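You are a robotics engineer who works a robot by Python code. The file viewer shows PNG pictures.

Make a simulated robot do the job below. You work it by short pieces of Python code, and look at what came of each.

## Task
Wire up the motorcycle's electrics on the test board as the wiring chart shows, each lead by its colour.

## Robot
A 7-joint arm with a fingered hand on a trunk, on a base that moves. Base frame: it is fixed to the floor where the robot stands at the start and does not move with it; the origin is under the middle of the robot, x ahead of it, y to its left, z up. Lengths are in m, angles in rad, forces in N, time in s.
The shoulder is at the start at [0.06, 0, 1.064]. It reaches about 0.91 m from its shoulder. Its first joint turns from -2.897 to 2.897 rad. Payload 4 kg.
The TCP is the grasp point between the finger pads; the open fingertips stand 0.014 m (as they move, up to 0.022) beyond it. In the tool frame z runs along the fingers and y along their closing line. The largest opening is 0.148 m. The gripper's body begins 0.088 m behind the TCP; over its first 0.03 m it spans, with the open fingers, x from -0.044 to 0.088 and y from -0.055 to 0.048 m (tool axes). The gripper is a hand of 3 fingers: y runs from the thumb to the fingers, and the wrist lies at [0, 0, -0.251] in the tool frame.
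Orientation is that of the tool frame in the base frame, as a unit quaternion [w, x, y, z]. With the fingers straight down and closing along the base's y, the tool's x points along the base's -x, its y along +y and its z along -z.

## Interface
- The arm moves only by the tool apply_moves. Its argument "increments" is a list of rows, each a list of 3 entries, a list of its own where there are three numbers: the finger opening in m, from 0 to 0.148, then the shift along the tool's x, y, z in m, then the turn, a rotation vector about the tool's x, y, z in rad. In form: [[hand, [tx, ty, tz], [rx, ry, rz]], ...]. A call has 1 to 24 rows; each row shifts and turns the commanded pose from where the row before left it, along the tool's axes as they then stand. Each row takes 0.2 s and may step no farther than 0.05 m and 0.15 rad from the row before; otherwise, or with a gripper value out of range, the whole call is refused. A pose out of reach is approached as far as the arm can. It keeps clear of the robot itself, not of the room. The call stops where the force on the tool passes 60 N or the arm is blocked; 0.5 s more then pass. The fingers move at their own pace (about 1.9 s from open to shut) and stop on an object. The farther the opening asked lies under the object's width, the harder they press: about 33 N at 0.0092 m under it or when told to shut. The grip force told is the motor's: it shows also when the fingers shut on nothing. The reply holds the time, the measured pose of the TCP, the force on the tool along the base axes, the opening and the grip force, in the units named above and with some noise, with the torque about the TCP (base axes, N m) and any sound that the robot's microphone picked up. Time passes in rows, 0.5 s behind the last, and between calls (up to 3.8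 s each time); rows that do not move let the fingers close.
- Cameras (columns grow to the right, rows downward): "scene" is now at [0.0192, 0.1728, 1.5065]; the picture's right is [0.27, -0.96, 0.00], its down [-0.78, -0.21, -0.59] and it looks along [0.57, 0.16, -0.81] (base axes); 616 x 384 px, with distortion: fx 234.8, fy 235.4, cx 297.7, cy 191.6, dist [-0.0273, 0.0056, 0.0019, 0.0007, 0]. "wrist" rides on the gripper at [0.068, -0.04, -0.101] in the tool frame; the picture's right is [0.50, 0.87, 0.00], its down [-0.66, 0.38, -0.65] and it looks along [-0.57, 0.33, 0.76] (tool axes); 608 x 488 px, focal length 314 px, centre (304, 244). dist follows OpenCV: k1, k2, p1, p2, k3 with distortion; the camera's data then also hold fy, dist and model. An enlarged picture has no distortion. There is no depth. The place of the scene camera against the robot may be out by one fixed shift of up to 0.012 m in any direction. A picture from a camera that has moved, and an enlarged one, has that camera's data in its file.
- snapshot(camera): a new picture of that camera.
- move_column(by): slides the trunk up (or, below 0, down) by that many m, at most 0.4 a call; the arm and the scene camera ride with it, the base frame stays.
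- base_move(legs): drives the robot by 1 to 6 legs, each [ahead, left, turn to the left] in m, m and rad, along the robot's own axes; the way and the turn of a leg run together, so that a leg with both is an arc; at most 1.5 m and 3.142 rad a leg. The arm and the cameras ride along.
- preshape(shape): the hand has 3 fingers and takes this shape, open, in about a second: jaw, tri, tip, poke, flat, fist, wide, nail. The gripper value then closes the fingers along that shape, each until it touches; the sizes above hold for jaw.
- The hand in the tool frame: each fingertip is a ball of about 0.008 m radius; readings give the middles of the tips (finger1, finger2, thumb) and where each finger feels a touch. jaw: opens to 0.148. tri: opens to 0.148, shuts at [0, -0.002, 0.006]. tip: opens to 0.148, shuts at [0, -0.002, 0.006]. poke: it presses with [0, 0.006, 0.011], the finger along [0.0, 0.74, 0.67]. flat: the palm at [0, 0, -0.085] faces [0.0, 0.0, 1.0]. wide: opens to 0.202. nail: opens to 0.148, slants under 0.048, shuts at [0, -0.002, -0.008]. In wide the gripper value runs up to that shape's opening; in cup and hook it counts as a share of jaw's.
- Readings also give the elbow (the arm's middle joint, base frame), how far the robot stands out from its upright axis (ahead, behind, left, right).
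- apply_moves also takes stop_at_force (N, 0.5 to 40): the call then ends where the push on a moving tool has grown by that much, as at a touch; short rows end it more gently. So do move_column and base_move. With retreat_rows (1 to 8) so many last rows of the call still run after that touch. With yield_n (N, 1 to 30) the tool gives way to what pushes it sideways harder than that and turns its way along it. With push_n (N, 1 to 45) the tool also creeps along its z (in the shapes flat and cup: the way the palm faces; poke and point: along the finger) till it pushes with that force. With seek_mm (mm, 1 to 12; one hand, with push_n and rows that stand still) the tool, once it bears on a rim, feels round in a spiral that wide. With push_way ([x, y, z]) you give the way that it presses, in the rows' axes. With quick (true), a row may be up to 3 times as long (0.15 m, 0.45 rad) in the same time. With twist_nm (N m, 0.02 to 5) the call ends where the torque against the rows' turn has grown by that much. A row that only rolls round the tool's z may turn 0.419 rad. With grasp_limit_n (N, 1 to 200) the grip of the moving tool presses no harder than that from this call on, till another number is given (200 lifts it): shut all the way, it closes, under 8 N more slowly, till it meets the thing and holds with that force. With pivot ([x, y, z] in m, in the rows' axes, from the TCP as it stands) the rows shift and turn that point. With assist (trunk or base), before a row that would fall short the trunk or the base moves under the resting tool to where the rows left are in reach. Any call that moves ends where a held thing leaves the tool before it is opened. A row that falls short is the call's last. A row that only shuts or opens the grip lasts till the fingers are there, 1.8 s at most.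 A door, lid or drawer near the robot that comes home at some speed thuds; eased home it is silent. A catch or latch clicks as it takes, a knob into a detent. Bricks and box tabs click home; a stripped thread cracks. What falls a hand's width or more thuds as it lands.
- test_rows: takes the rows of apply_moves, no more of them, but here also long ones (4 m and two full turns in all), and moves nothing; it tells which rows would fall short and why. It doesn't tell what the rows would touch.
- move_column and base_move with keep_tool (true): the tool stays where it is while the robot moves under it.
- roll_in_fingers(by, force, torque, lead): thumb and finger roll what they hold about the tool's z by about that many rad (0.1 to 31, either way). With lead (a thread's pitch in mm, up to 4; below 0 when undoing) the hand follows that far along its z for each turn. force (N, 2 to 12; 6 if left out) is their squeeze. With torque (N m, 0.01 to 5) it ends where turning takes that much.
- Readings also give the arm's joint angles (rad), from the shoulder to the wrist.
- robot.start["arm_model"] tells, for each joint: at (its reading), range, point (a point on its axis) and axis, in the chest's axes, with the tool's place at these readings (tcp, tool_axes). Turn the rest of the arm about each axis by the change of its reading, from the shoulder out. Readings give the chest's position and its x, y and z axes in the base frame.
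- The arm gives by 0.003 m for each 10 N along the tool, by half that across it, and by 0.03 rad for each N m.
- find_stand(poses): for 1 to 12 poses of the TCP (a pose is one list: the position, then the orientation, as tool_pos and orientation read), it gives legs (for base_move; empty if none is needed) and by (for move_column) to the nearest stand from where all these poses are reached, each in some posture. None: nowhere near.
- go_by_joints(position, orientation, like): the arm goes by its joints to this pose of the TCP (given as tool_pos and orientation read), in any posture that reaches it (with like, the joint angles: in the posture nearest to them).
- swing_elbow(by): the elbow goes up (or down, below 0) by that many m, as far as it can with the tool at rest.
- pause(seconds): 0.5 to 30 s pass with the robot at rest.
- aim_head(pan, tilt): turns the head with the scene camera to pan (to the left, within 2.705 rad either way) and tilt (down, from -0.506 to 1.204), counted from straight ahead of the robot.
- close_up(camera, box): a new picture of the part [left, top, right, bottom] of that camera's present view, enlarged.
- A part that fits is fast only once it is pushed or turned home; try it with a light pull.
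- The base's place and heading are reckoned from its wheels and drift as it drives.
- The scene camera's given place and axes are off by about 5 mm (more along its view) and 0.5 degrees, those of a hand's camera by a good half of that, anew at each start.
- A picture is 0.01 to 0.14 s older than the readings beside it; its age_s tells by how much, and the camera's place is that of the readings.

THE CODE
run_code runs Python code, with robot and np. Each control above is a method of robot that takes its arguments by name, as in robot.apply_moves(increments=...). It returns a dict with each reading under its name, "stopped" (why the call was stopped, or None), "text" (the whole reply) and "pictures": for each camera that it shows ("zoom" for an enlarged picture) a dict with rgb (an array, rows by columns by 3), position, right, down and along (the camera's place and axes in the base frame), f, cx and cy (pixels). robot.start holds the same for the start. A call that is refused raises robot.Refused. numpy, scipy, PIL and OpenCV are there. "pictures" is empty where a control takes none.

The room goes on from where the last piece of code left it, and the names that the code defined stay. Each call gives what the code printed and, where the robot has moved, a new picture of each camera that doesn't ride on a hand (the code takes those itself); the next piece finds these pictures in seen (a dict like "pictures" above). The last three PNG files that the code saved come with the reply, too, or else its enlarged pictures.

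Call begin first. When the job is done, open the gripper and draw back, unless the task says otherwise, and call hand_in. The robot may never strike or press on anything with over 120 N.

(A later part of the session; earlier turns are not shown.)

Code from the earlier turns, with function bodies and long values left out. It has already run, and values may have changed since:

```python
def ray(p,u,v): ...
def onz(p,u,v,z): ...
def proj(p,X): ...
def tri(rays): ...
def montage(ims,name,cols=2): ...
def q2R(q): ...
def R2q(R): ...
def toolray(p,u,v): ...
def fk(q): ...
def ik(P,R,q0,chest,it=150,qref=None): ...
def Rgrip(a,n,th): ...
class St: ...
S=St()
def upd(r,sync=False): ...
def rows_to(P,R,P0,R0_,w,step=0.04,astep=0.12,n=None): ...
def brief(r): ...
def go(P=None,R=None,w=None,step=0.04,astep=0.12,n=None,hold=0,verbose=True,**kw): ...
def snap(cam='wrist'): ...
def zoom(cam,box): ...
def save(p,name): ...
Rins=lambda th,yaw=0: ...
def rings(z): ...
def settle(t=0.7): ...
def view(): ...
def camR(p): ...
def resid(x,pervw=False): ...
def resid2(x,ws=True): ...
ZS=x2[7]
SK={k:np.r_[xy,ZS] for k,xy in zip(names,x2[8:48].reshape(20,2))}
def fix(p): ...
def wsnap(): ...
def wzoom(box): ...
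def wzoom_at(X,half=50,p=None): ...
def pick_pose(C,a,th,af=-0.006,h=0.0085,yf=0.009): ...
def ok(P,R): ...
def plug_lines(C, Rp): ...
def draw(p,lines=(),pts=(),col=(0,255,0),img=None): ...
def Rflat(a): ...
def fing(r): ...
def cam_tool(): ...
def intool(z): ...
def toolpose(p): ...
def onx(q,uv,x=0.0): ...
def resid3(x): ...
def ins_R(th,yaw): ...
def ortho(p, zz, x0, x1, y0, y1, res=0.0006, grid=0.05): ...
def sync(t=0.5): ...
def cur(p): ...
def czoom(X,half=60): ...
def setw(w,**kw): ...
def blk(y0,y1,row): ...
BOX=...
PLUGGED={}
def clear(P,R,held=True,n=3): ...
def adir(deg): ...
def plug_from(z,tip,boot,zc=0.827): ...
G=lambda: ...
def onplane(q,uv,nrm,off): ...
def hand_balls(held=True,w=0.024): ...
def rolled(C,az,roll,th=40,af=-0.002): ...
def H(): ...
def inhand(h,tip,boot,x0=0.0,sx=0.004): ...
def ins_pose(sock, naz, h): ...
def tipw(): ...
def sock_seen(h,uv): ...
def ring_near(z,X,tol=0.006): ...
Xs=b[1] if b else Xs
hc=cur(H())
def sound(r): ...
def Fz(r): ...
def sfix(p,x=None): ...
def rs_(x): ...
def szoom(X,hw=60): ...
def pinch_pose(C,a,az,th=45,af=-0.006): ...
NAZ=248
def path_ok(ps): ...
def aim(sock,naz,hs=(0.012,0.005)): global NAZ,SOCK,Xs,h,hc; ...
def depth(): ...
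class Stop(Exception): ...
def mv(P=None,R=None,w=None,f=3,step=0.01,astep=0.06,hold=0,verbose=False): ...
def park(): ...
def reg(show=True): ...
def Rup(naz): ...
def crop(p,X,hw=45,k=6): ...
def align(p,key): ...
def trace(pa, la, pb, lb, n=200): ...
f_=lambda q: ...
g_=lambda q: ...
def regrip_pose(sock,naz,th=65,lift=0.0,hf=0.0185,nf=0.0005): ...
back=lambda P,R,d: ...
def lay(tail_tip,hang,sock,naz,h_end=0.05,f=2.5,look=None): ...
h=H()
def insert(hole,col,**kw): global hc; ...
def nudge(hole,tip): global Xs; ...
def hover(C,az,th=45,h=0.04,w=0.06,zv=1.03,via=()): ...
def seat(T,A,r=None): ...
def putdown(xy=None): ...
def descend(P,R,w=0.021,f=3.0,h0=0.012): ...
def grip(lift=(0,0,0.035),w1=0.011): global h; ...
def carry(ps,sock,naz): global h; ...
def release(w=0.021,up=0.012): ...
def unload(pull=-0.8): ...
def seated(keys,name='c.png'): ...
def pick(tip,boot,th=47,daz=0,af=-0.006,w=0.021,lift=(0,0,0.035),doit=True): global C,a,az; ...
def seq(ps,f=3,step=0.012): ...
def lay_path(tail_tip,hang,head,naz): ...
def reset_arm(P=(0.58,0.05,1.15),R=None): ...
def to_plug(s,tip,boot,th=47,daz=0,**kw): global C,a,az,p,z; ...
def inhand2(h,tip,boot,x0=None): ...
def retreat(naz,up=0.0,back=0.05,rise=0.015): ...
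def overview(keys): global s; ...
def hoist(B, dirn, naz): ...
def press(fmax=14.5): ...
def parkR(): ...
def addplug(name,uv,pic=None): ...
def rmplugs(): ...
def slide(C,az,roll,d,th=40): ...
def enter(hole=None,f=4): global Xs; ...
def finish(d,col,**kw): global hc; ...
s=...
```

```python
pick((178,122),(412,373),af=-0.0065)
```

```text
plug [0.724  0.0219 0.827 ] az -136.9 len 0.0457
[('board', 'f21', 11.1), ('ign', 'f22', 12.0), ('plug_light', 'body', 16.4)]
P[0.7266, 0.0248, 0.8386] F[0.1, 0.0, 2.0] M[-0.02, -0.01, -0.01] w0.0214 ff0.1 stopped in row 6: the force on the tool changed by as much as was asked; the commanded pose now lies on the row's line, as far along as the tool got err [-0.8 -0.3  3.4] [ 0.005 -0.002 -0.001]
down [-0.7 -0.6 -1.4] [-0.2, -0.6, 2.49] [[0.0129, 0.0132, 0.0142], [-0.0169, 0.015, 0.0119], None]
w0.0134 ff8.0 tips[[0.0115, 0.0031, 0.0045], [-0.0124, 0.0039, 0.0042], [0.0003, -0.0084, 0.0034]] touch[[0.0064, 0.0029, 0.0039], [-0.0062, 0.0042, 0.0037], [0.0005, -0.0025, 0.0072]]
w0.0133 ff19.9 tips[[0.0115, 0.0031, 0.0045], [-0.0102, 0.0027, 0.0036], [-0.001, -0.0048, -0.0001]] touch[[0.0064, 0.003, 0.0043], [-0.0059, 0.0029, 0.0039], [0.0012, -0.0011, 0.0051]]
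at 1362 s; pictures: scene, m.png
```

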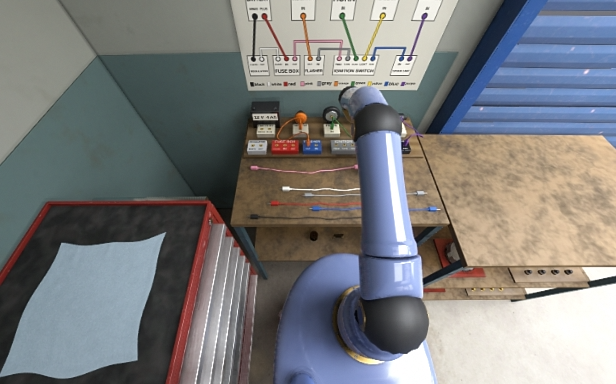

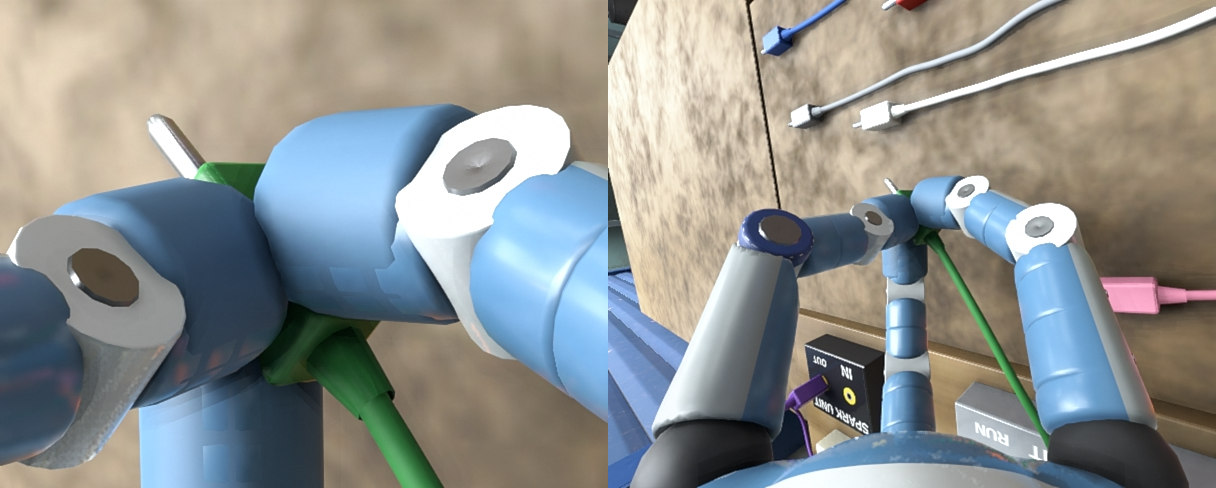

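```python
rmplugs()
T,A=inhand2(h,(153,117),(376,408))
def clear(P,R,held=True,n=3):
    res={}
    for nm,c,rad in hand_balls(held):
        X=P+R@c
        for k,(lo,hi) in BOX.items():
            d=np.linalg.norm(np.maximum(0,np.maximum(lo-X,X-hi)))-rad
            if k not in res or d<res[k][0]: res[k]=(d,nm)
        for k in PLUGGED:
            e=X-SK[k]; rr=np.hypot(e[0],e[1])
            d=min(np.hypot(max(0,rr-0.008),max(0,e[2]-0.024)),np.hypot(max(0,rr-0.003),max(0,e[2]-0.036)))-rad
            if 'plug_'+k not in res or d<res['plug_'+k][0]: res['plug_'+k]=(d,nm)
    return [(k,v[1],round(float(v[0])*1000,1)) for k,v in sorted(res.items(),key=lambda kv:kv[1][0])[:n]]
for n_ in (135,145,155,165,215,225): print(n_,clear(*ins_pose(SK['ihorn'],n_,-0.014),n=2),clear(*ins_pose(SK['ihorn'],n_,-0.014),0.021,n=2))
carry([ins_pose([0.74,0.05,ZS],215,0.07),ins_pose([0.79,0.10,ZS],175,0.07)],'ihorn',148)
```

```text
tip [-0.0002 -0.013   0.0301] axis [-0.0049 -0.6166  0.7872] len 0.0456 theta 51.9 skew -0.3 finger behind front 0.0168
f1 behind front 16.1  n 3.5 | f2 behind front 17.7  n 3.1 | th behind front 14.8  n 12.6 | 
135 [('ign', 'th0', 6.6), ('plug_light', 'f20', 9.7)] [('ign', 'th0', -6.5), ('plug_light', 'f20', 4.7)]
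145 [('ign', 'th0', 6.6), ('plug_light', 'f20', 6.9)] [('ign', 'th0', -6.5), ('plug_light', 'f20', 1.5)]
155 [('plug_light', 'f20', 3.9), ('ign', 'th0', 6.6)] [('ign', 'th0', -6.5), ('plug_light', 'f20', -2.0)]
165 [('plug_light', 'f20', 1.1), ('ign', 'th0', 6.6)] [('ign', 'th0', -6.5), ('plug_light', 'f20', -4.7)]
215 [('plug_light', 'f21', 0.2), ('ign', 'th0', 6.6)] [('ign', 'th0', -6.5), ('plug_light', 'f20', 2.4)]
225 [('plug_light', 'f20', 2.8), ('ign', 'th0', 6.6)] [('ign', 'th0', -6.5), ('plug_light', 'f20', 6.2)]
clear [('plug_light', 'f20', 6.0), ('ign', 'th0', 6.6), ('board', 'th0', 27.5)]
[-0.817, 0.819, -1.004, 1.848, 0.853, 0.304, 0.0]
at 1375 s; pictures: scene, m.png
```

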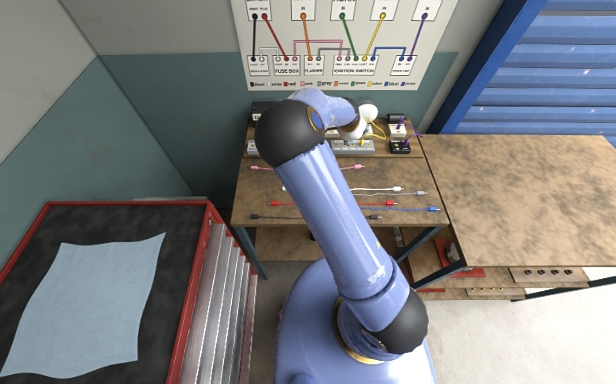

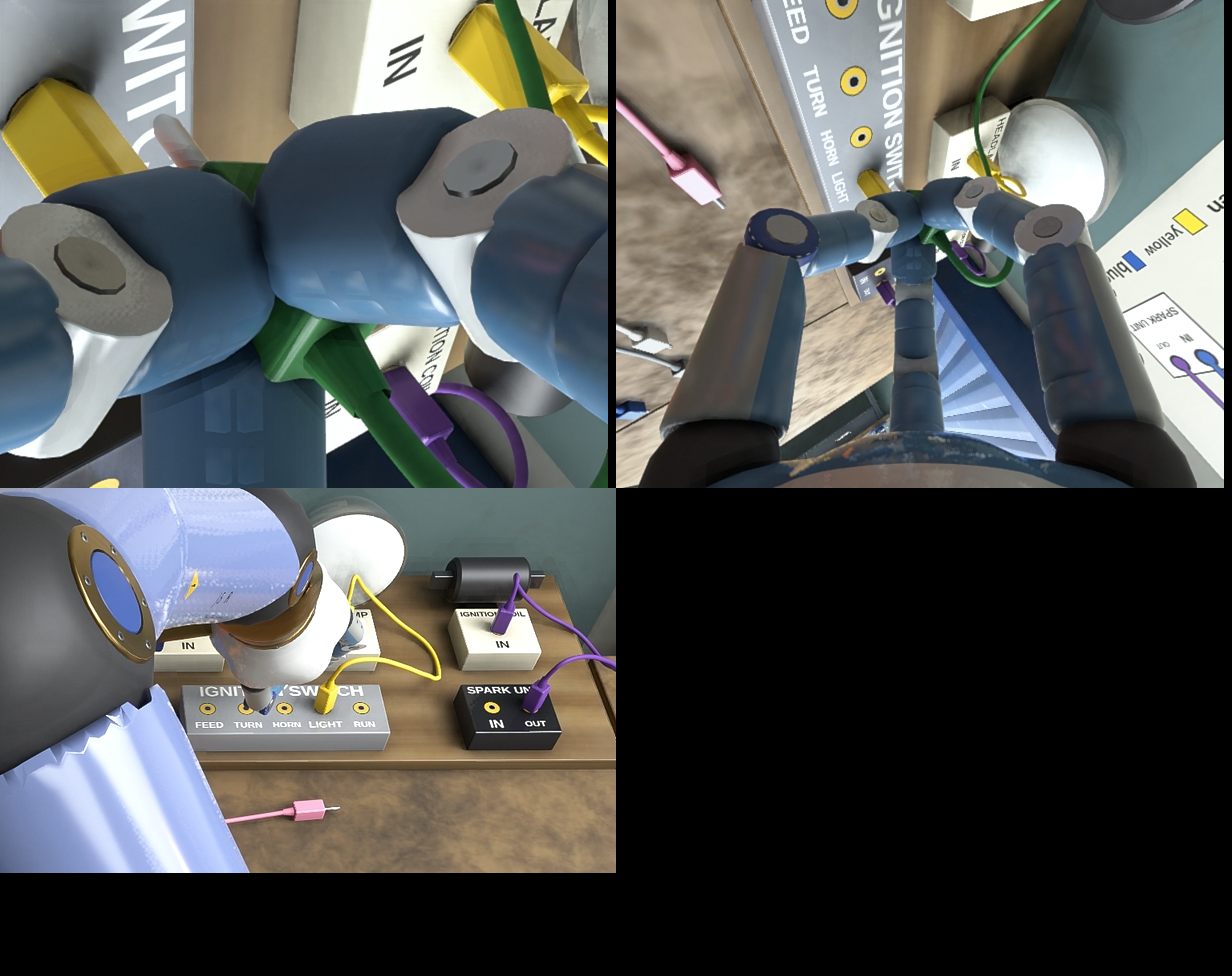

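```python
T,A=inhand2(h,(158,116),(372,405))
mv(*ins_pose(SK['ihorn'],138,0.035)); aim('ihorn',138)
```

```text
tip [-0.0005 -0.0122  0.0315] axis [-0.0045 -0.5958  0.8031] len 0.0456 theta 53.4 skew -0.3 finger behind front 0.0175
f1 behind front 17.2  n 4.1 | f2 behind front 18.7  n 3.6 | th behind front 13.2  n 13.0 | 
h 0.012 ring [-0.1  0.3  0. ] tip-ring [-1.8  0.6 11.3]
h 0.005 ring [-0.5 -0.7  0. ] tip-ring [-0.7  1.   5.2]
tip-ring [ 0.4 -0.5  5.6] [ 0.002  -0.0012 -1.    ]
at 1381 s; pictures: scene, m.png
```

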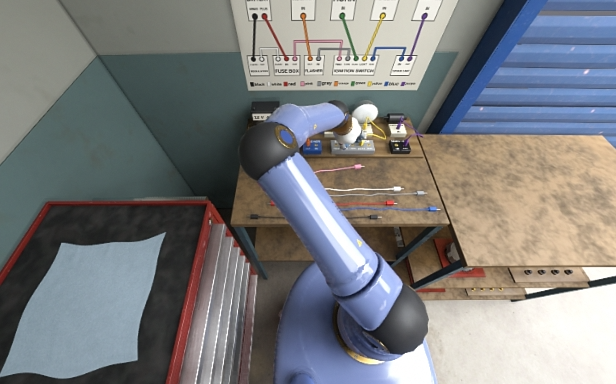

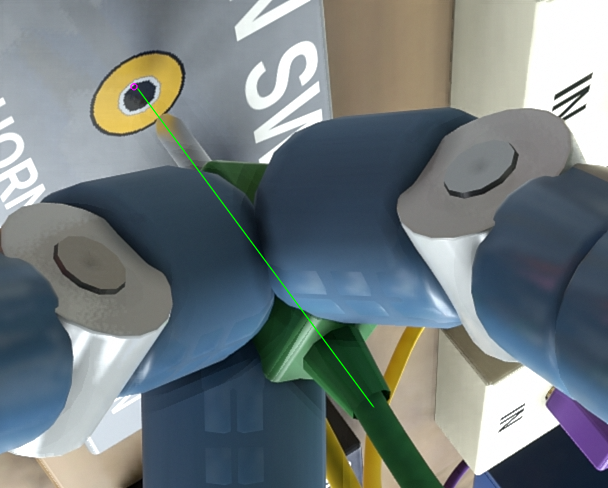

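```python
finish(enter((139,96)),'green')
```

```text
shift [-0.1 -1.1 -5.2]
P[0.8386, 0.1129, 0.8848] F[-0.6, 0.8, 2.6] M[0.0, 0.0, 0.03] w0.0134 ff19.8 stopped in row 8: the force on the tool changed by as much as was asked; the commanded pose now lies on the row's line, as far along as the tool got err [1.  0.6 4. ] [0.004 0.005 0.006]
enter depth 2.1 [-0.32, 0.75, 1.25] []
at 1384 s; pictures: scene, m.png
```

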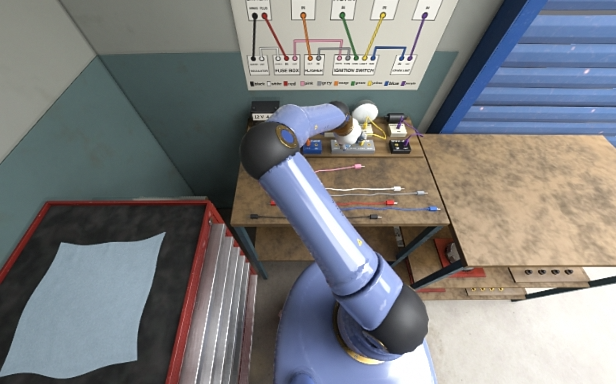

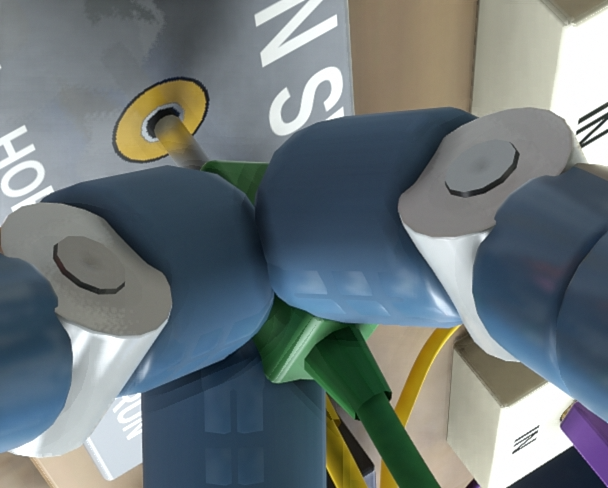

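```python
finish(3.5,'green')
```

```text
3.1:1.2 4.1:2.6 5.0:3.4 6.6:2.6 8.0:2.8 9.4:6.0 9.2:7.4 9.4:8.8 11.1:10.4 12.9:8.3(heard: snap) 14.4:8.0 14.8:10.2 16.4:12.5 [-1.69, 2.48, 12.52]
pull: depth 14.5 [-0.77, 2.2, -2.15] []
open [0.24, -0.07, -0.07] [None, [-0.006, 0.005, 0.0041], None] []
[]
at 1411 s; pictures: scene, m.png
```

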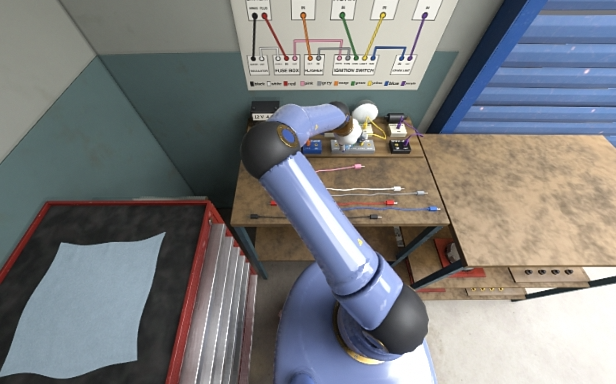

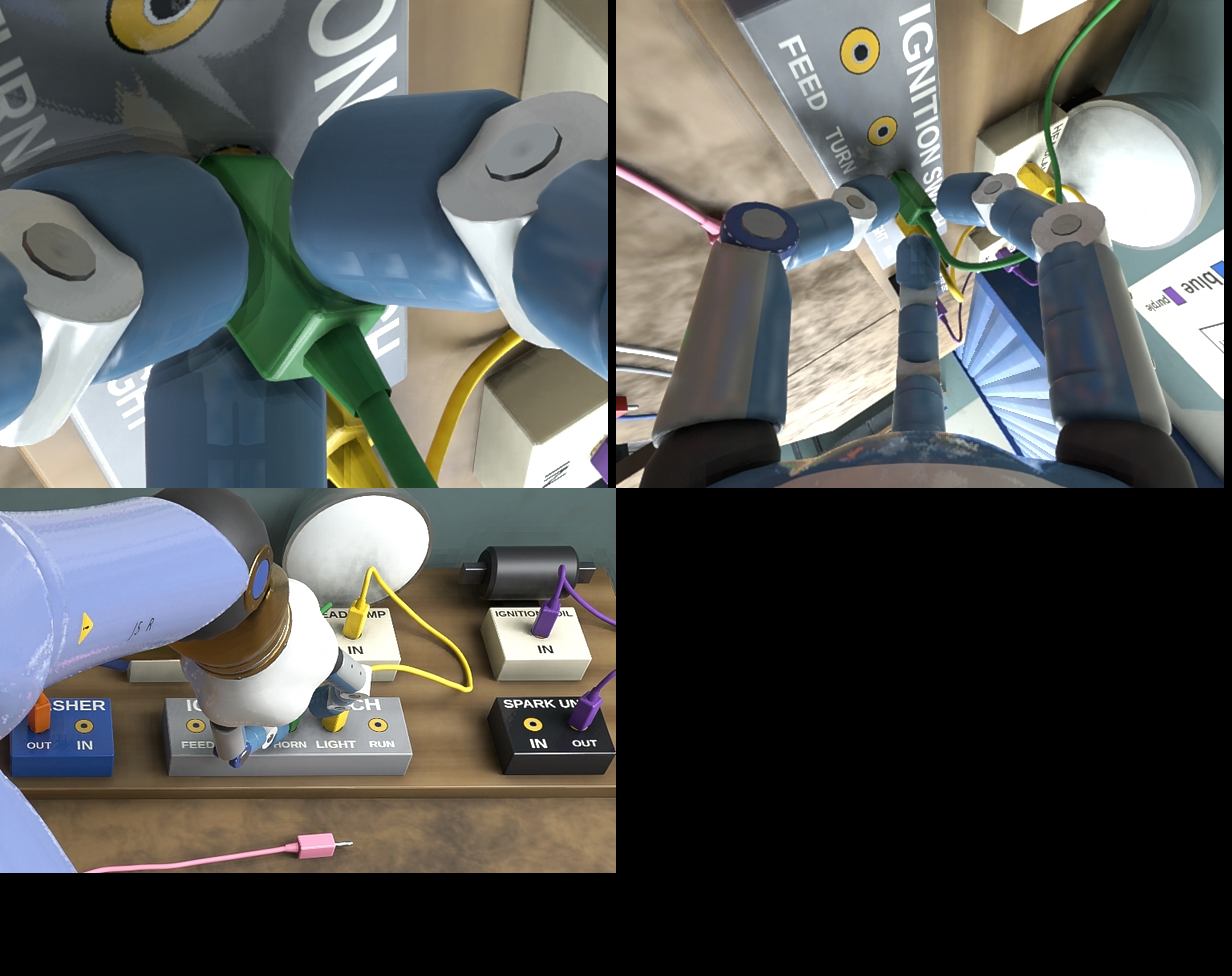

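```python
def release(w=0.021,up=0.012):
    r=setw(w)
    for k in range(4):
        if r['gripper_width']>w-0.003 and r['finger_force']<1: break
        r=go(hold=2,verbose=False)
    print('open',r['gripper_width'],Fz(r),r.get('touch'),sound(r)); i1=H()['rgb']
    tgt=S.P+[0,0,up]
    for k in range(2):
        try: r=mv(tgt,step=0.003,f=2); print(sound(r)); break
        except Stop as e:
            print('STOP',e)
            if 'held thing' not in str(e): break
    p=sync(); s=szoom(SK[SOCK]+[-0.02,0,0.06],55)
    montage([i1,p['rgb'],s['rgb']],'m.png')
try: retreat(150,back=0.04,rise=0.02); overview(['horn','ihorn','light'])
except Stop as e: print('STOP',e)
```

```text
[-1.56, -0.358, -2.159, 1.524, 0.058, 1.415, -1.588]
None [0.803, 0.195, -0.155, 1.518, 0.358, 1.546, -1.934]
at 1437 s; pictures: scene, c.png, s.png
```

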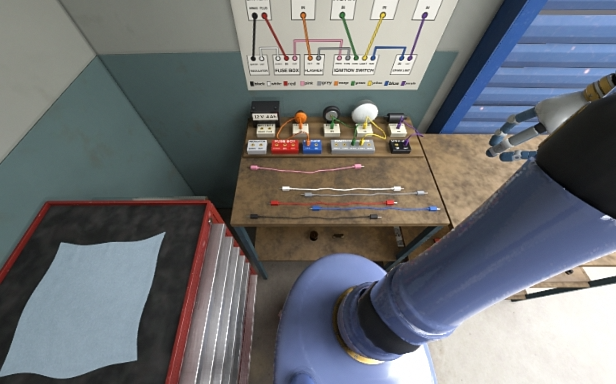

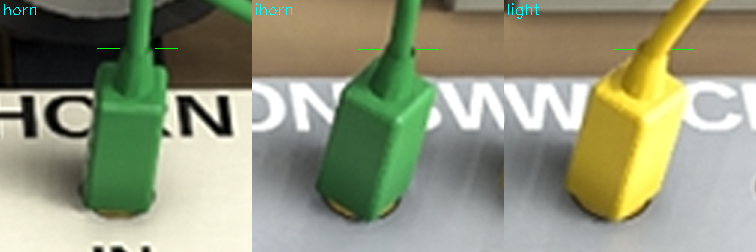

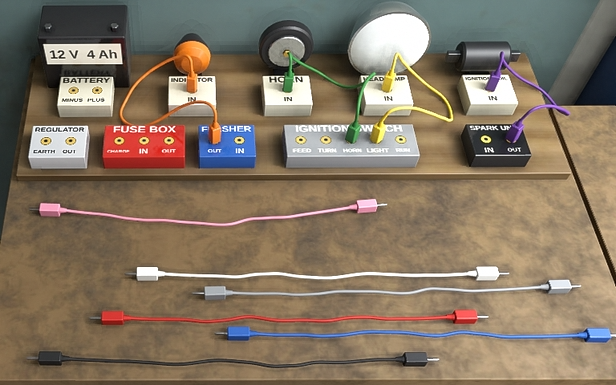

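```python
s=szoom([0.60,-0.08,0.83],50); save(s,'s.png')
p,z=hover(np.array([0.585,-0.14,0.827]),-90,47); C=np.array([0.585,-0.14,0.827])
```

```text
clear [('board', 'f21', 169.9), ('sp', 'f21', 177.7), ('plug_spout', 'f21', 193.1)] [('board', 'f21', 167.3), ('sp', 'f21', 179.7), ('plug_spout', 'f21', 197.8)]
[0.312, 0.503, 0.0, 2.265, -1.501, 0.77, -0.522]
at 1449 s; pictures: scene, s.png, m.png
```

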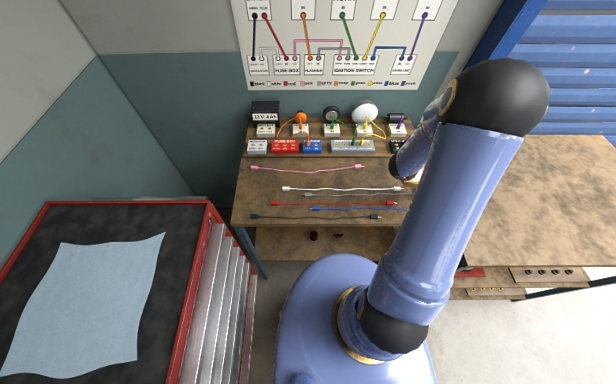

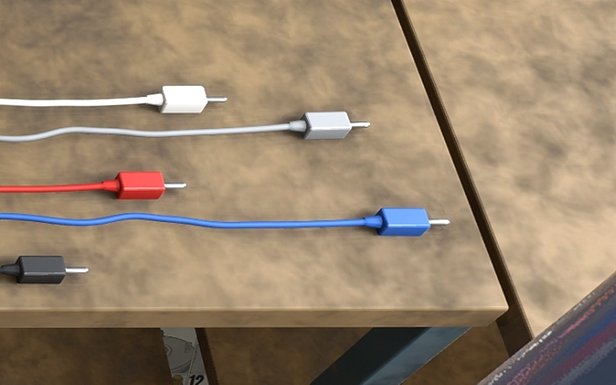

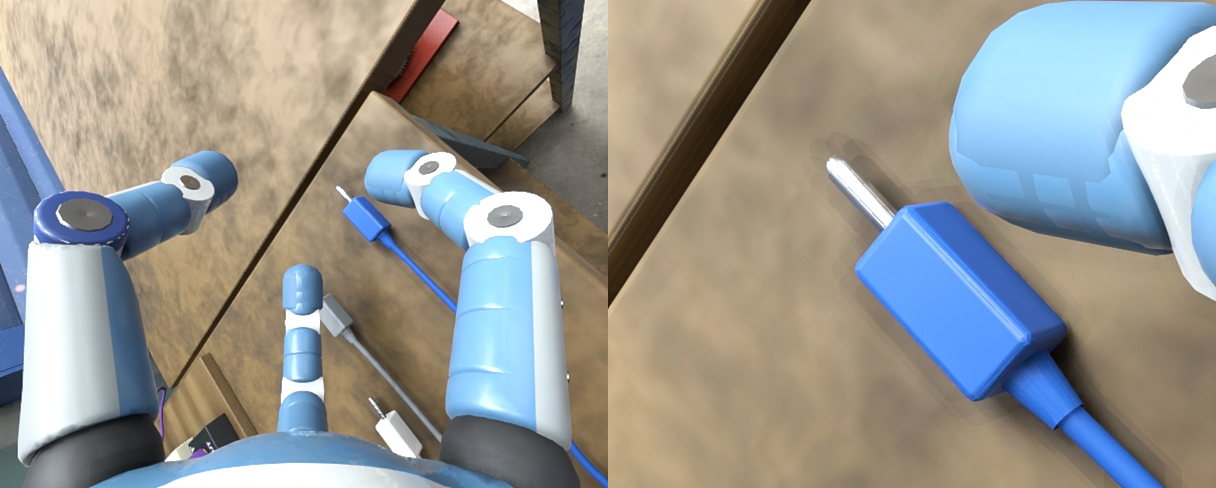

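```python
pick((222,160),(460,417),af=-0.0065)
```

```text
plug [ 0.5855 -0.1306  0.827 ] az -90.3 len 0.0458
[('board', 'f21', 166.7), ('sp', 'f21', 179.1), ('plug_spout', 'f21', 197.5)]
P[0.5848, -0.1262, 0.8391] F[0.0, 0.2, 2.3] M[0.0, -0.03, 0.01] w0.0210 ff0.1 stopped in row 7: the force on the tool changed by as much as was asked; the commanded pose now lies on the row's line, as far along as the tool got err [-0.7 -0.3  3.9] [ 0.004  0.001 -0.002]
down [-0.5 -0.6 -1.2] [0.43, -0.48, 2.9] [[0.0149, 0.0139, 0.013], [-0.0147, 0.013, 0.0129], None]
w0.0135 ff8.2 tips[[0.0123, 0.0039, 0.0049], [-0.0121, 0.0041, 0.0035], [0.0002, -0.0077, 0.0027]] touch[[0.0061, 0.0042, 0.0043], [-0.0063, 0.0044, 0.0039], [-0.0002, -0.0031, 0.0069]]
w0.0141 ff20.0 tips[[0.0113, 0.0038, 0.0036], [-0.0098, 0.0032, 0.0049], [-0.0006, -0.0049, 0.0003]] touch[[0.0053, 0.0036, 0.0038], [-0.006, 0.0032, 0.0045], [-0.001, -0.0007, 0.0051]]
at 1462 s; pictures: scene, m.png
```

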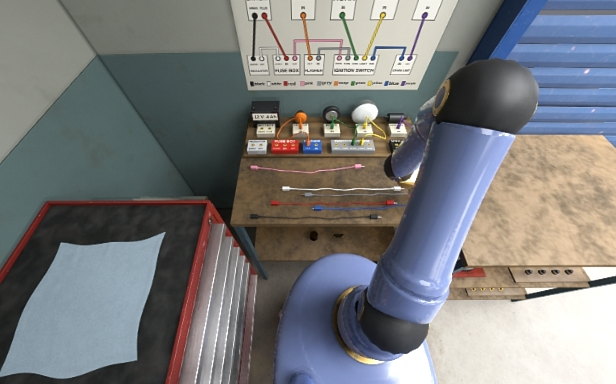

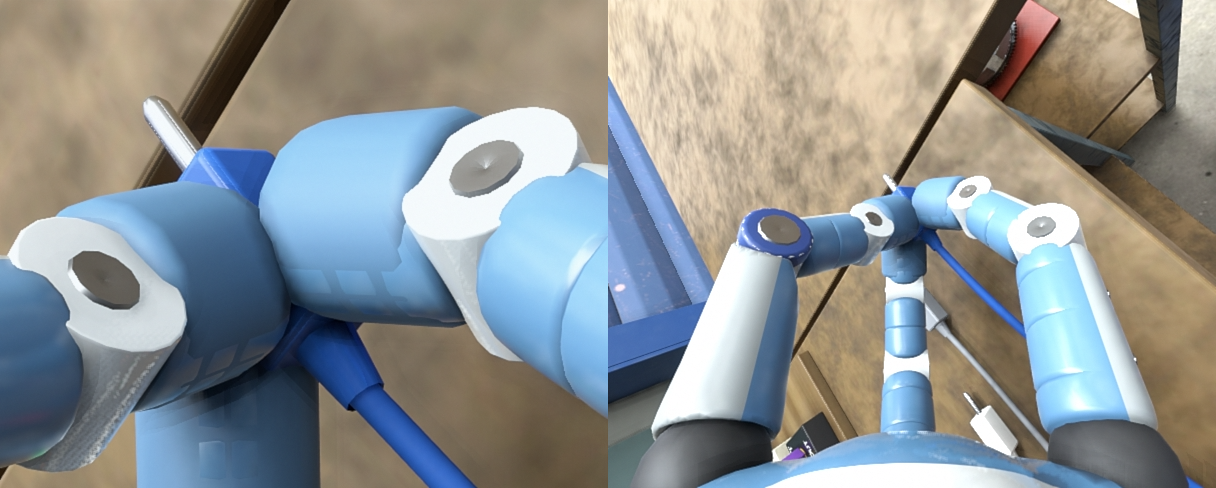

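```python
T,A=inhand2(h,(148,99),(366,396))
def hang_for(naz): return np.r_[(0.0305*adir(0.5*(naz+180)+0.5*360+12))[:2],-0.306]
try:
    seq(hoist([0.588,0.253],[0,-1,0],262))
    seq([ins_pose([0.64,0.05,1.19],215,0),ins_pose([0.63,-0.24,1.19],138,0)],step=0.02)
except Stop as e: print('STOP',e)
robot.pause(seconds=2); p=sync(); s=szoom(tipw()+[0,0,-0.22],80); print(S.r['joint angles'])
save(s,'m.png')
```

```text
tip [ 0.0011 -0.0143  0.0311] axis [ 0.0227 -0.6214  0.7832] len 0.0456 theta 51.6 skew 1.3 finger behind front 0.0185
f1 behind front 18.6  n 3.6 | f2 behind front 17.7  n 2.7 | th behind front 16.0  n 12.1 | 
[1.662, 0.075, 0.864, 1.562, -0.01, 0.862, -0.11]
at 1509 s; pictures: scene, m.png
```

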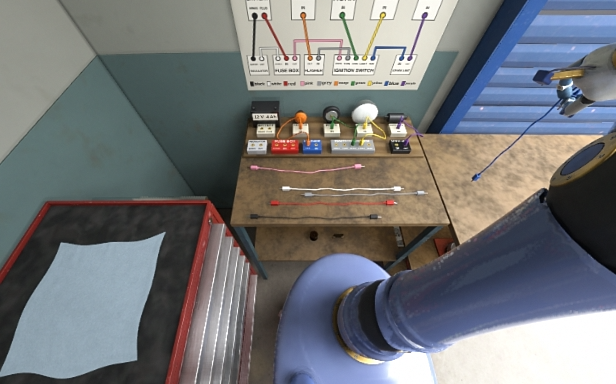

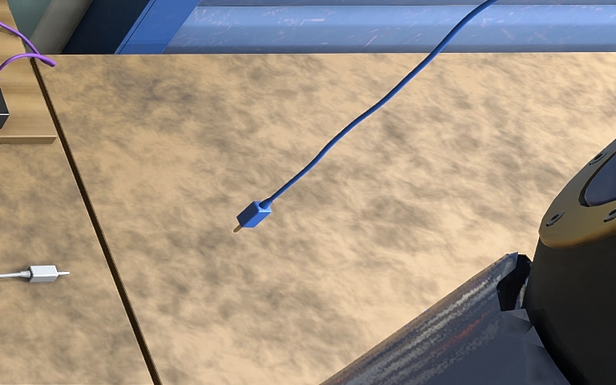

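```python
Xh=onz(s,234,232,tipw()[2]-0.306); hang=Xh-tipw(); print(hang,S.r['elbow'])
def lay_and_carry(G0,hang,head,sock,naz,via):
    ps=lay_path(G0,hang,head,naz)
    if path_ok(ps+[ins_pose(SK[sock],naz,0.07),ins_pose(SK[sock],naz,-0.02)]):
        try:
            seq(ps[:1]); robot.pause(seconds=2); seq(ps[1:],step=0.005)
            carry([ins_pose(SK[sock]+np.r_[via,0],naz,0.08)],sock,naz)
        except Stop as e: print('STOP',e)
lay_and_carry([0.655,-0.25],hang,50,'spin',138,[-0.05,-0.02])
```

```text
[ 0.0253 -0.0105 -0.306 ] [0.2751, 0.1015, 1.3964]
clear [('sp', 'th0', 8.2), ('plug_spout', 'f20', 8.4), ('board', 'th0', 29.1)]
[0.546, 0.654, 0.435, 1.728, -1.342, 0.56, 1.552]
at 1534 s; pictures: scene, m.png
```

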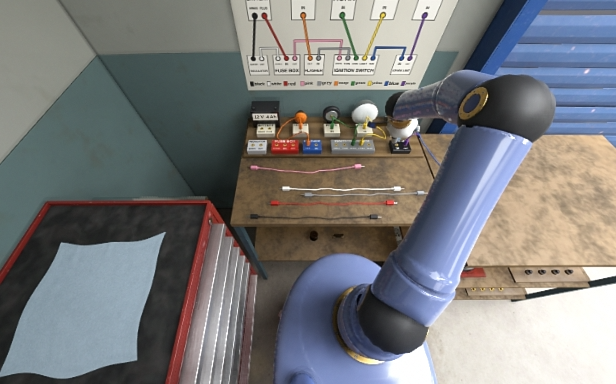

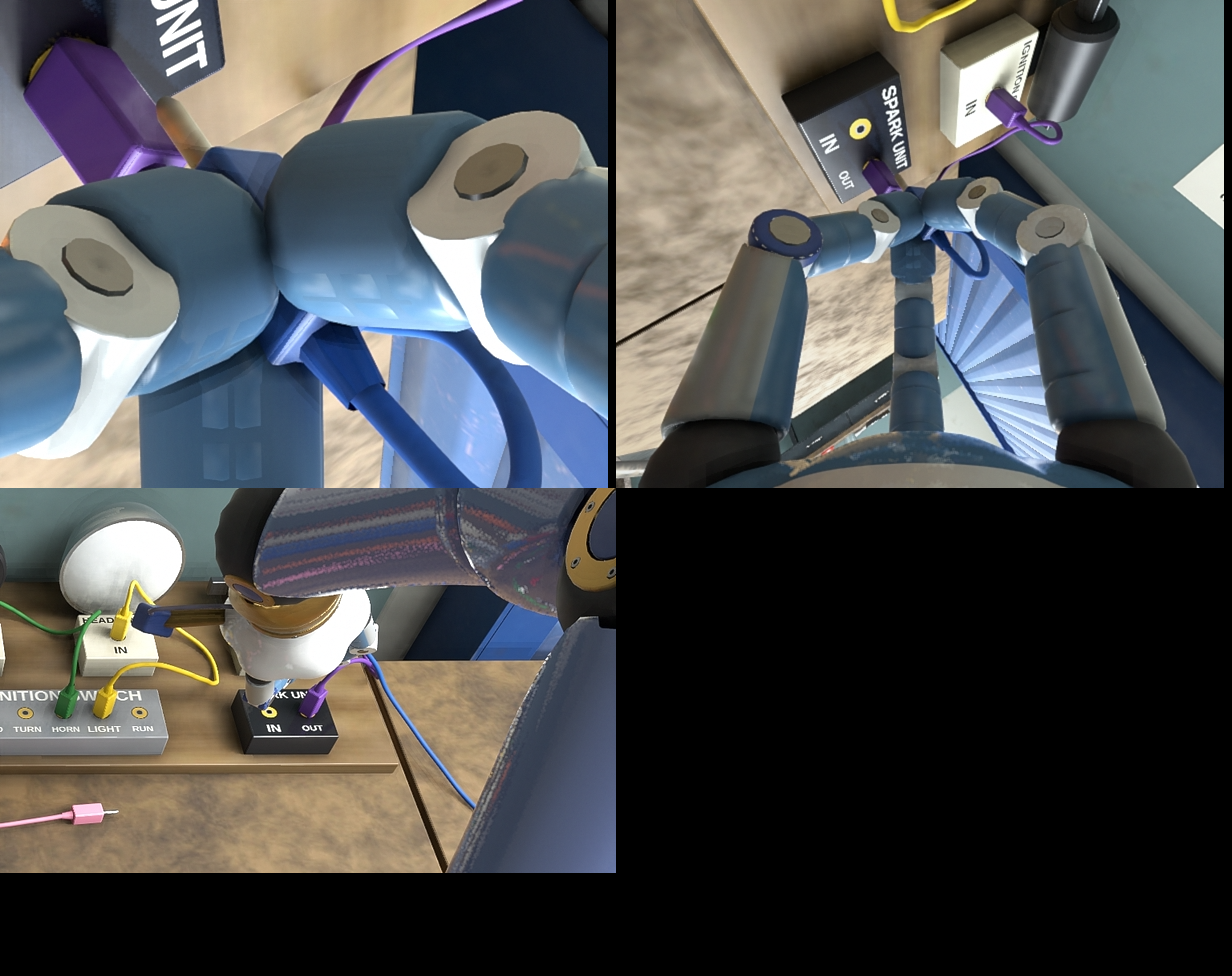

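```python
T,A=inhand2(h,(162,99),(368,396))
aim('spin',138)
```

```text
tip [ 0.001  -0.0126  0.0328] axis [ 0.0333 -0.5974  0.8012] len 0.0456 theta 53.3 skew 1.9 finger behind front 0.0188
f1 behind front 18.7  n 4.8 | f2 behind front 18.2  n 4.0 | th behind front 15.2  n 12.9 | 
h 0.012 ring [ 0.3 -0.8  0. ] tip-ring [-0.1  0.1 13.5]
h 0.005 ring [-0.1 -1.6  0. ] tip-ring [-0.1  0.3  5.1]
tip-ring [ 0.7 -0.8  4.8] [ 0.0015 -0.0025 -1.    ]
at 1538 s; pictures: scene, m.png
```

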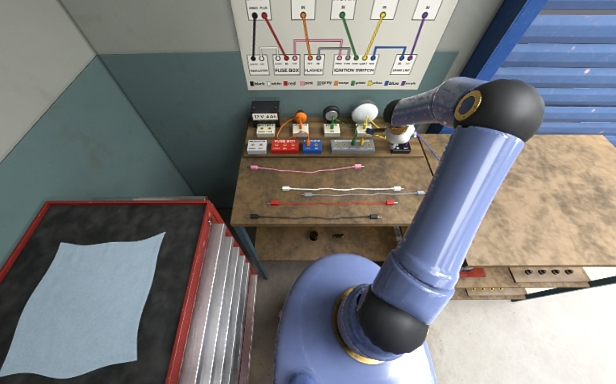

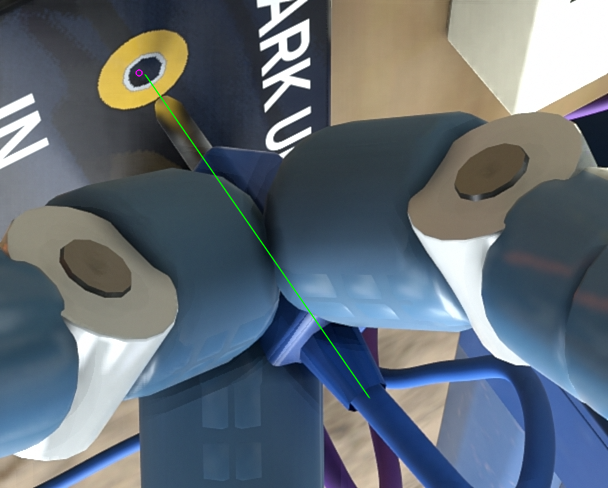

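```python
finish(enter((145,72)),'blue')
```

```text
shift [ 0.1  0.1 -4.9]
enter depth 3.6 [-0.81, 0.36, 3.96] []
4.4:2.6 7.4:4.2 6.8:5.8 8.1:6.6 9.6:8.1 10.5:10.7 12.8:8.0(heard: snap) 14.3:8.0 14.6:10.4 14.4:13.2 [-1.7, 2.46, 13.15]
pull: depth 12.5 [-0.06, 1.21, -1.51] []
open 0.0192 [-0.2, 0.39, -0.38] None []
[]
at 1560 s; pictures: scene, m.png
```

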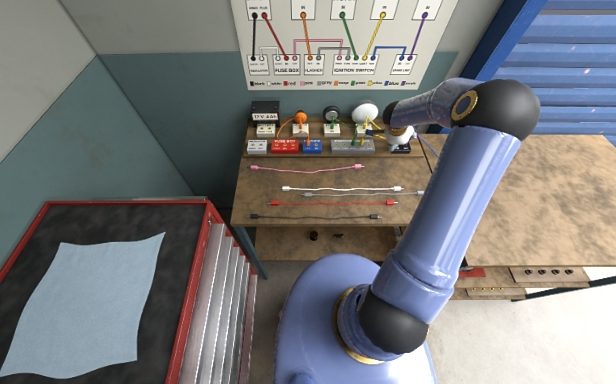

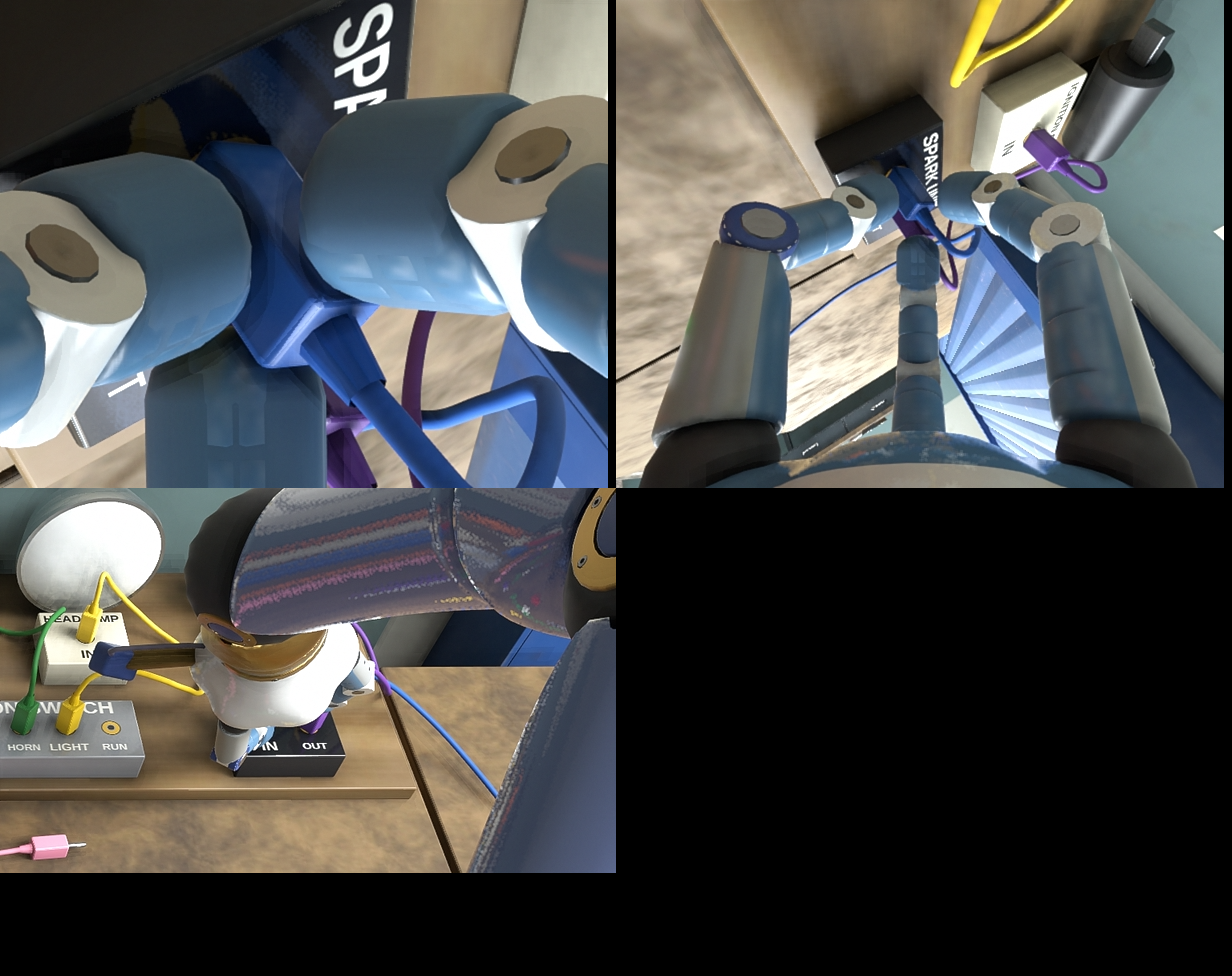

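```python
_rel=release
def release(w=0.021,up=0.012):
    setw(w); go(hold=3,verbose=False); _rel(w,up)
try:
    mv(S.P+0.012*adir(160)+[0,0,0.035],step=0.004,f=2); retreat(170,back=0.03,rise=0.03)
    mv([0.60,-0.05,1.08],Rins(80,70),step=0.03,astep=0.1,f=4); p=sync()
    s=czoom([0.68,-0.22,0.83],100); montage([p['rgb'],s['rgb']],'m.png')
except Stop as e: print('STOP',e)
```

```text
at 1577 s; pictures: scene, m.png
```

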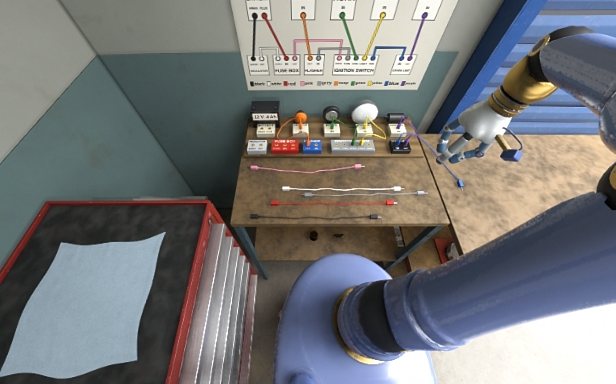

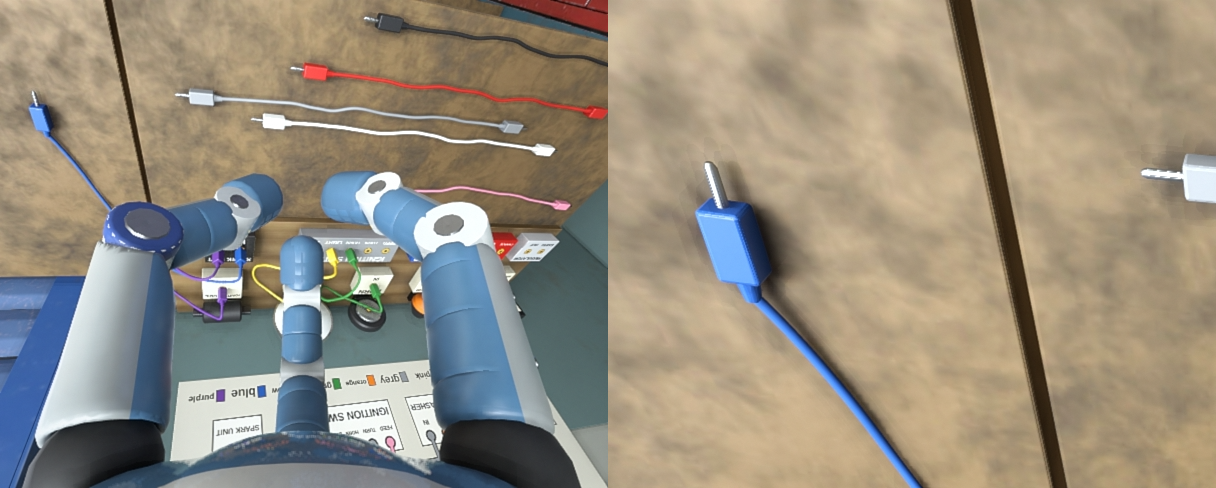

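```python
C,a=plug_from(s,(709-608,162),(755-608,302)); az=np.degrees(np.arctan2(a[1],a[0]))
for azz in (-150,-146,-142,-138,-134):
    P,R=pick_pose(C,adir(azz),42)
    if path_ok([(np.r_[P[:2],0.93],R),(P,R)]): break
print(azz); p,z=hover(C,azz,42,zv=0.93)
```

```text
plug [ 0.6859 -0.2595  0.827 ] az 176.6 len 0.0465
would fall short: row 3, 4 (row 3: the arm is stretched; short by 0.003 m and 0.017 rad; no clear posture reaches the last pose from here; it does with the base 0.1 m ahead and 0.0 to the left; it does with the tool turned by [-0.035, -0.227, 0.122] rad about the base axes; with assist the robot looks for a place from which the rows are in reach)
fingertips at the last pose, as now bent (base frame): [[0.684, -0.244, 0.832], [0.7, -0.271, 0.832], [0.675, -0.267, 0.85]]
-146
clear [('board', 'body', 106.6), ('plug_spout', 'body', 118.0), ('sp', 'body', 120.1)] [('board', 'body', 71.3), ('plug_spout', 'body', 93.5), ('sp', 'body', 94.4)]
[0.607, 1.311, 0.372, 0.548, -0.981, 1.738, -0.958]
at 1591 s; pictures: scene, m.png
```

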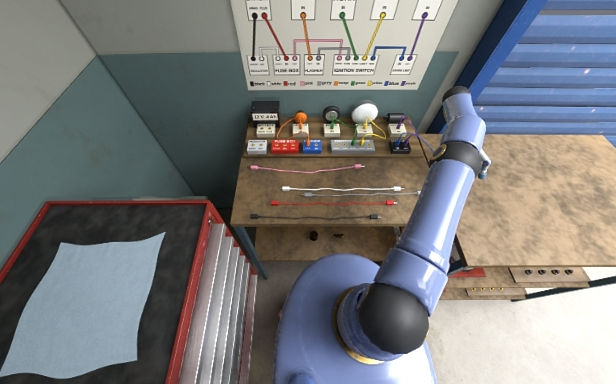

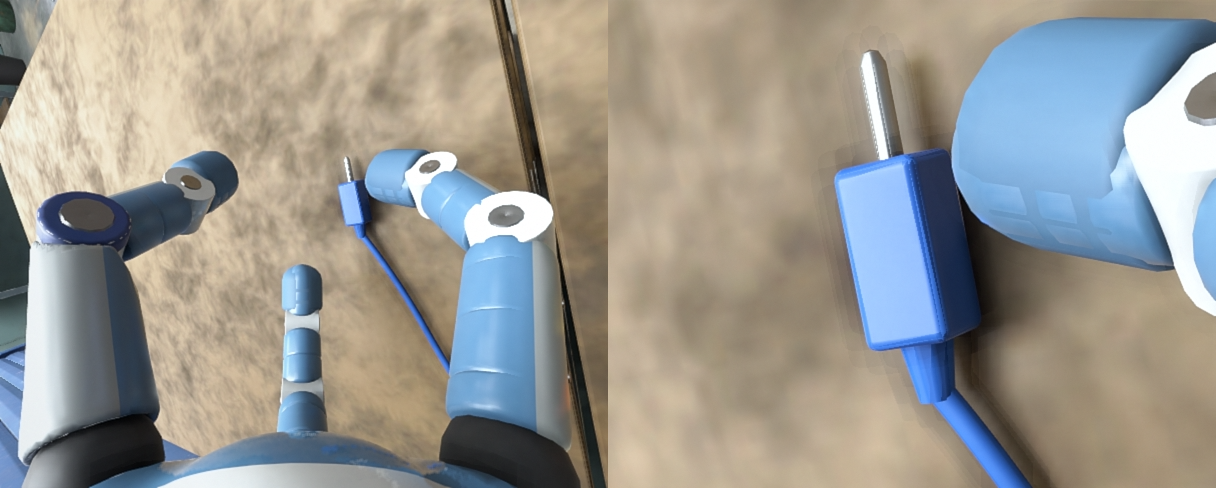

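```python
C,a=plug_from(z,(264,52),(327,401))
P,R=pinch_pose(C,a,-146,42,af=-0.002)
try:
    descend(P,R,0.03,f=2); go(S.P+[0,0,0.001],verbose=False)
    setw(0.012,grasp_limit_n=6); r=go(hold=3,verbose=False); print(fing(r)); i1=G()['rgb']
    C2=C+[0.0,0.015,0]; P2,R2=pinch_pose(C2,a,-122,42,af=-0.002)
    mv(S.P+[0,0,0.002],f=5); mv(P2+[0,0,0.002],R2,step=0.003,astep=0.05,f=5)
    setw(0.028); go(hold=3,verbose=False); mv(S.P+[0,0,0.02],step=0.005,f=4)
    C=C2; P,R=pick_pose(C,adir(-135),45); mv(P+[0,0,0.04],R,w=0.06,hold=2); p=sync(); z=czoom(C,70); montage([i1,z['rgb']],'m.png')
except Stop as e: print('STOP',e); save(G(),'m.png')
```

```text
plug [ 0.6869 -0.2602  0.827 ] az 175.7 len 0.0456
P[0.6868, -0.261, 0.8396] F[-1.3, 0.3, 1.4] M[0.01, 0.01, 0.02] w0.0300 ff0.1 stopped in row 5: the force on the tool changed by as much as was asked; the commanded pose now lies on the row's line, as far along as the tool got err [0.1 0.8 4.6] [ 0.003  0.004 -0.003]
down [0.1 0.3 0. ] [-0.2, -0.32, 1.16] [[0.0162, 0.0147, 0.0148], [-0.0158, 0.0145, 0.015], None]
w0.0147 ff5.8 tips[[0.0134, 0.003, 0.0047], [-0.0109, 0.0035, 0.0057], [0.0001, -0.0093, 0.003]] touch[[0.0071, 0.0041, 0.0047], [-0.0051, 0.0052, 0.0041], None]
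at 1609 s; pictures: scene, m.png
```

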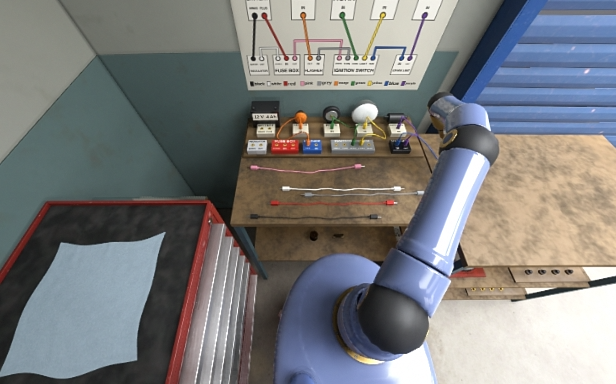

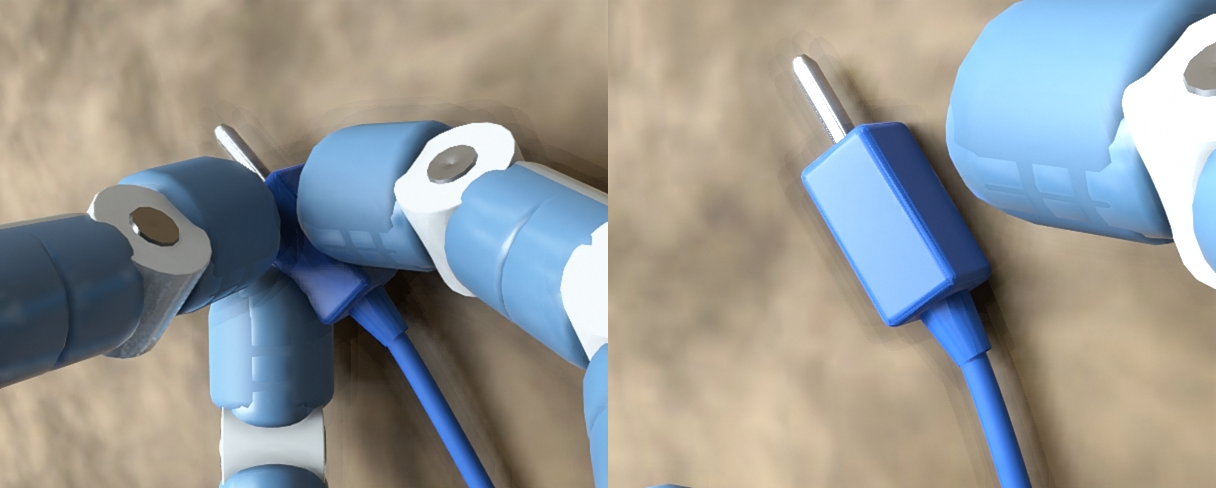

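```python
C,a=plug_from(z,(192,58),(363,358)); az=np.degrees(np.arctan2(a[1],a[0]))
pick((192,58),(363,358),th=45,daz=-142-az,af=-0.006,w=0.022)
```

```text
plug [ 0.6843 -0.2476  0.827 ] az -149.9 len 0.0450
plug [ 0.6843 -0.2476  0.827 ] az -149.9 len 0.0450
[('board', 'body', 62.5), ('plug_spout', 'body', 74.2), ('sp', 'body', 79.1)]
P[0.6872, -0.2464, 0.8389] F[-0.4, -0.2, 1.2] M[-0.01, -0.01, -0.02] w0.0220 ff0.0 stopped in row 6: the force on the tool changed by as much as was asked; the commanded pose now lies on the row's line, as far along as the tool got err [-0.6 -0.5  3.8] [-0.003  0.004 -0.001]
down [-0.1 -0.4 -0.8] [-0.28, -0.42, 1.68] [[0.0114, 0.0134, 0.0142], [-0.0131, 0.0128, 0.0152], None]
w0.0104 ff0.0 tips[[0.0125, 0.0073, 0.0061], [-0.0122, 0.0072, 0.0057], [-0.0002, -0.0127, 0.0063]] touch[[0.0057, 0.0064, 0.0061], [-0.0062, 0.0072, 0.0059], None]
w0.0103 ff7.9 tips[[0.0111, 0.0042, 0.0052], [-0.0121, 0.0036, 0.005], [0.0003, -0.0063, 0.0024]] touch[[0.0061, 0.0042, 0.0063], [-0.0062, 0.0043, 0.0054], [0.0002, -0.0022, 0.0077]]
w0.0100 ff19.9 tips[[0.0114, 0.0041, 0.0049], [-0.0113, 0.0037, 0.0056], [0.0, -0.0038, 0.0009]] touch[[0.0058, 0.004, 0.0042], [-0.0058, 0.0034, 0.0043], [0.0, -0.0012, 0.0068]]
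at 1625 s; pictures: scene, m.png
```

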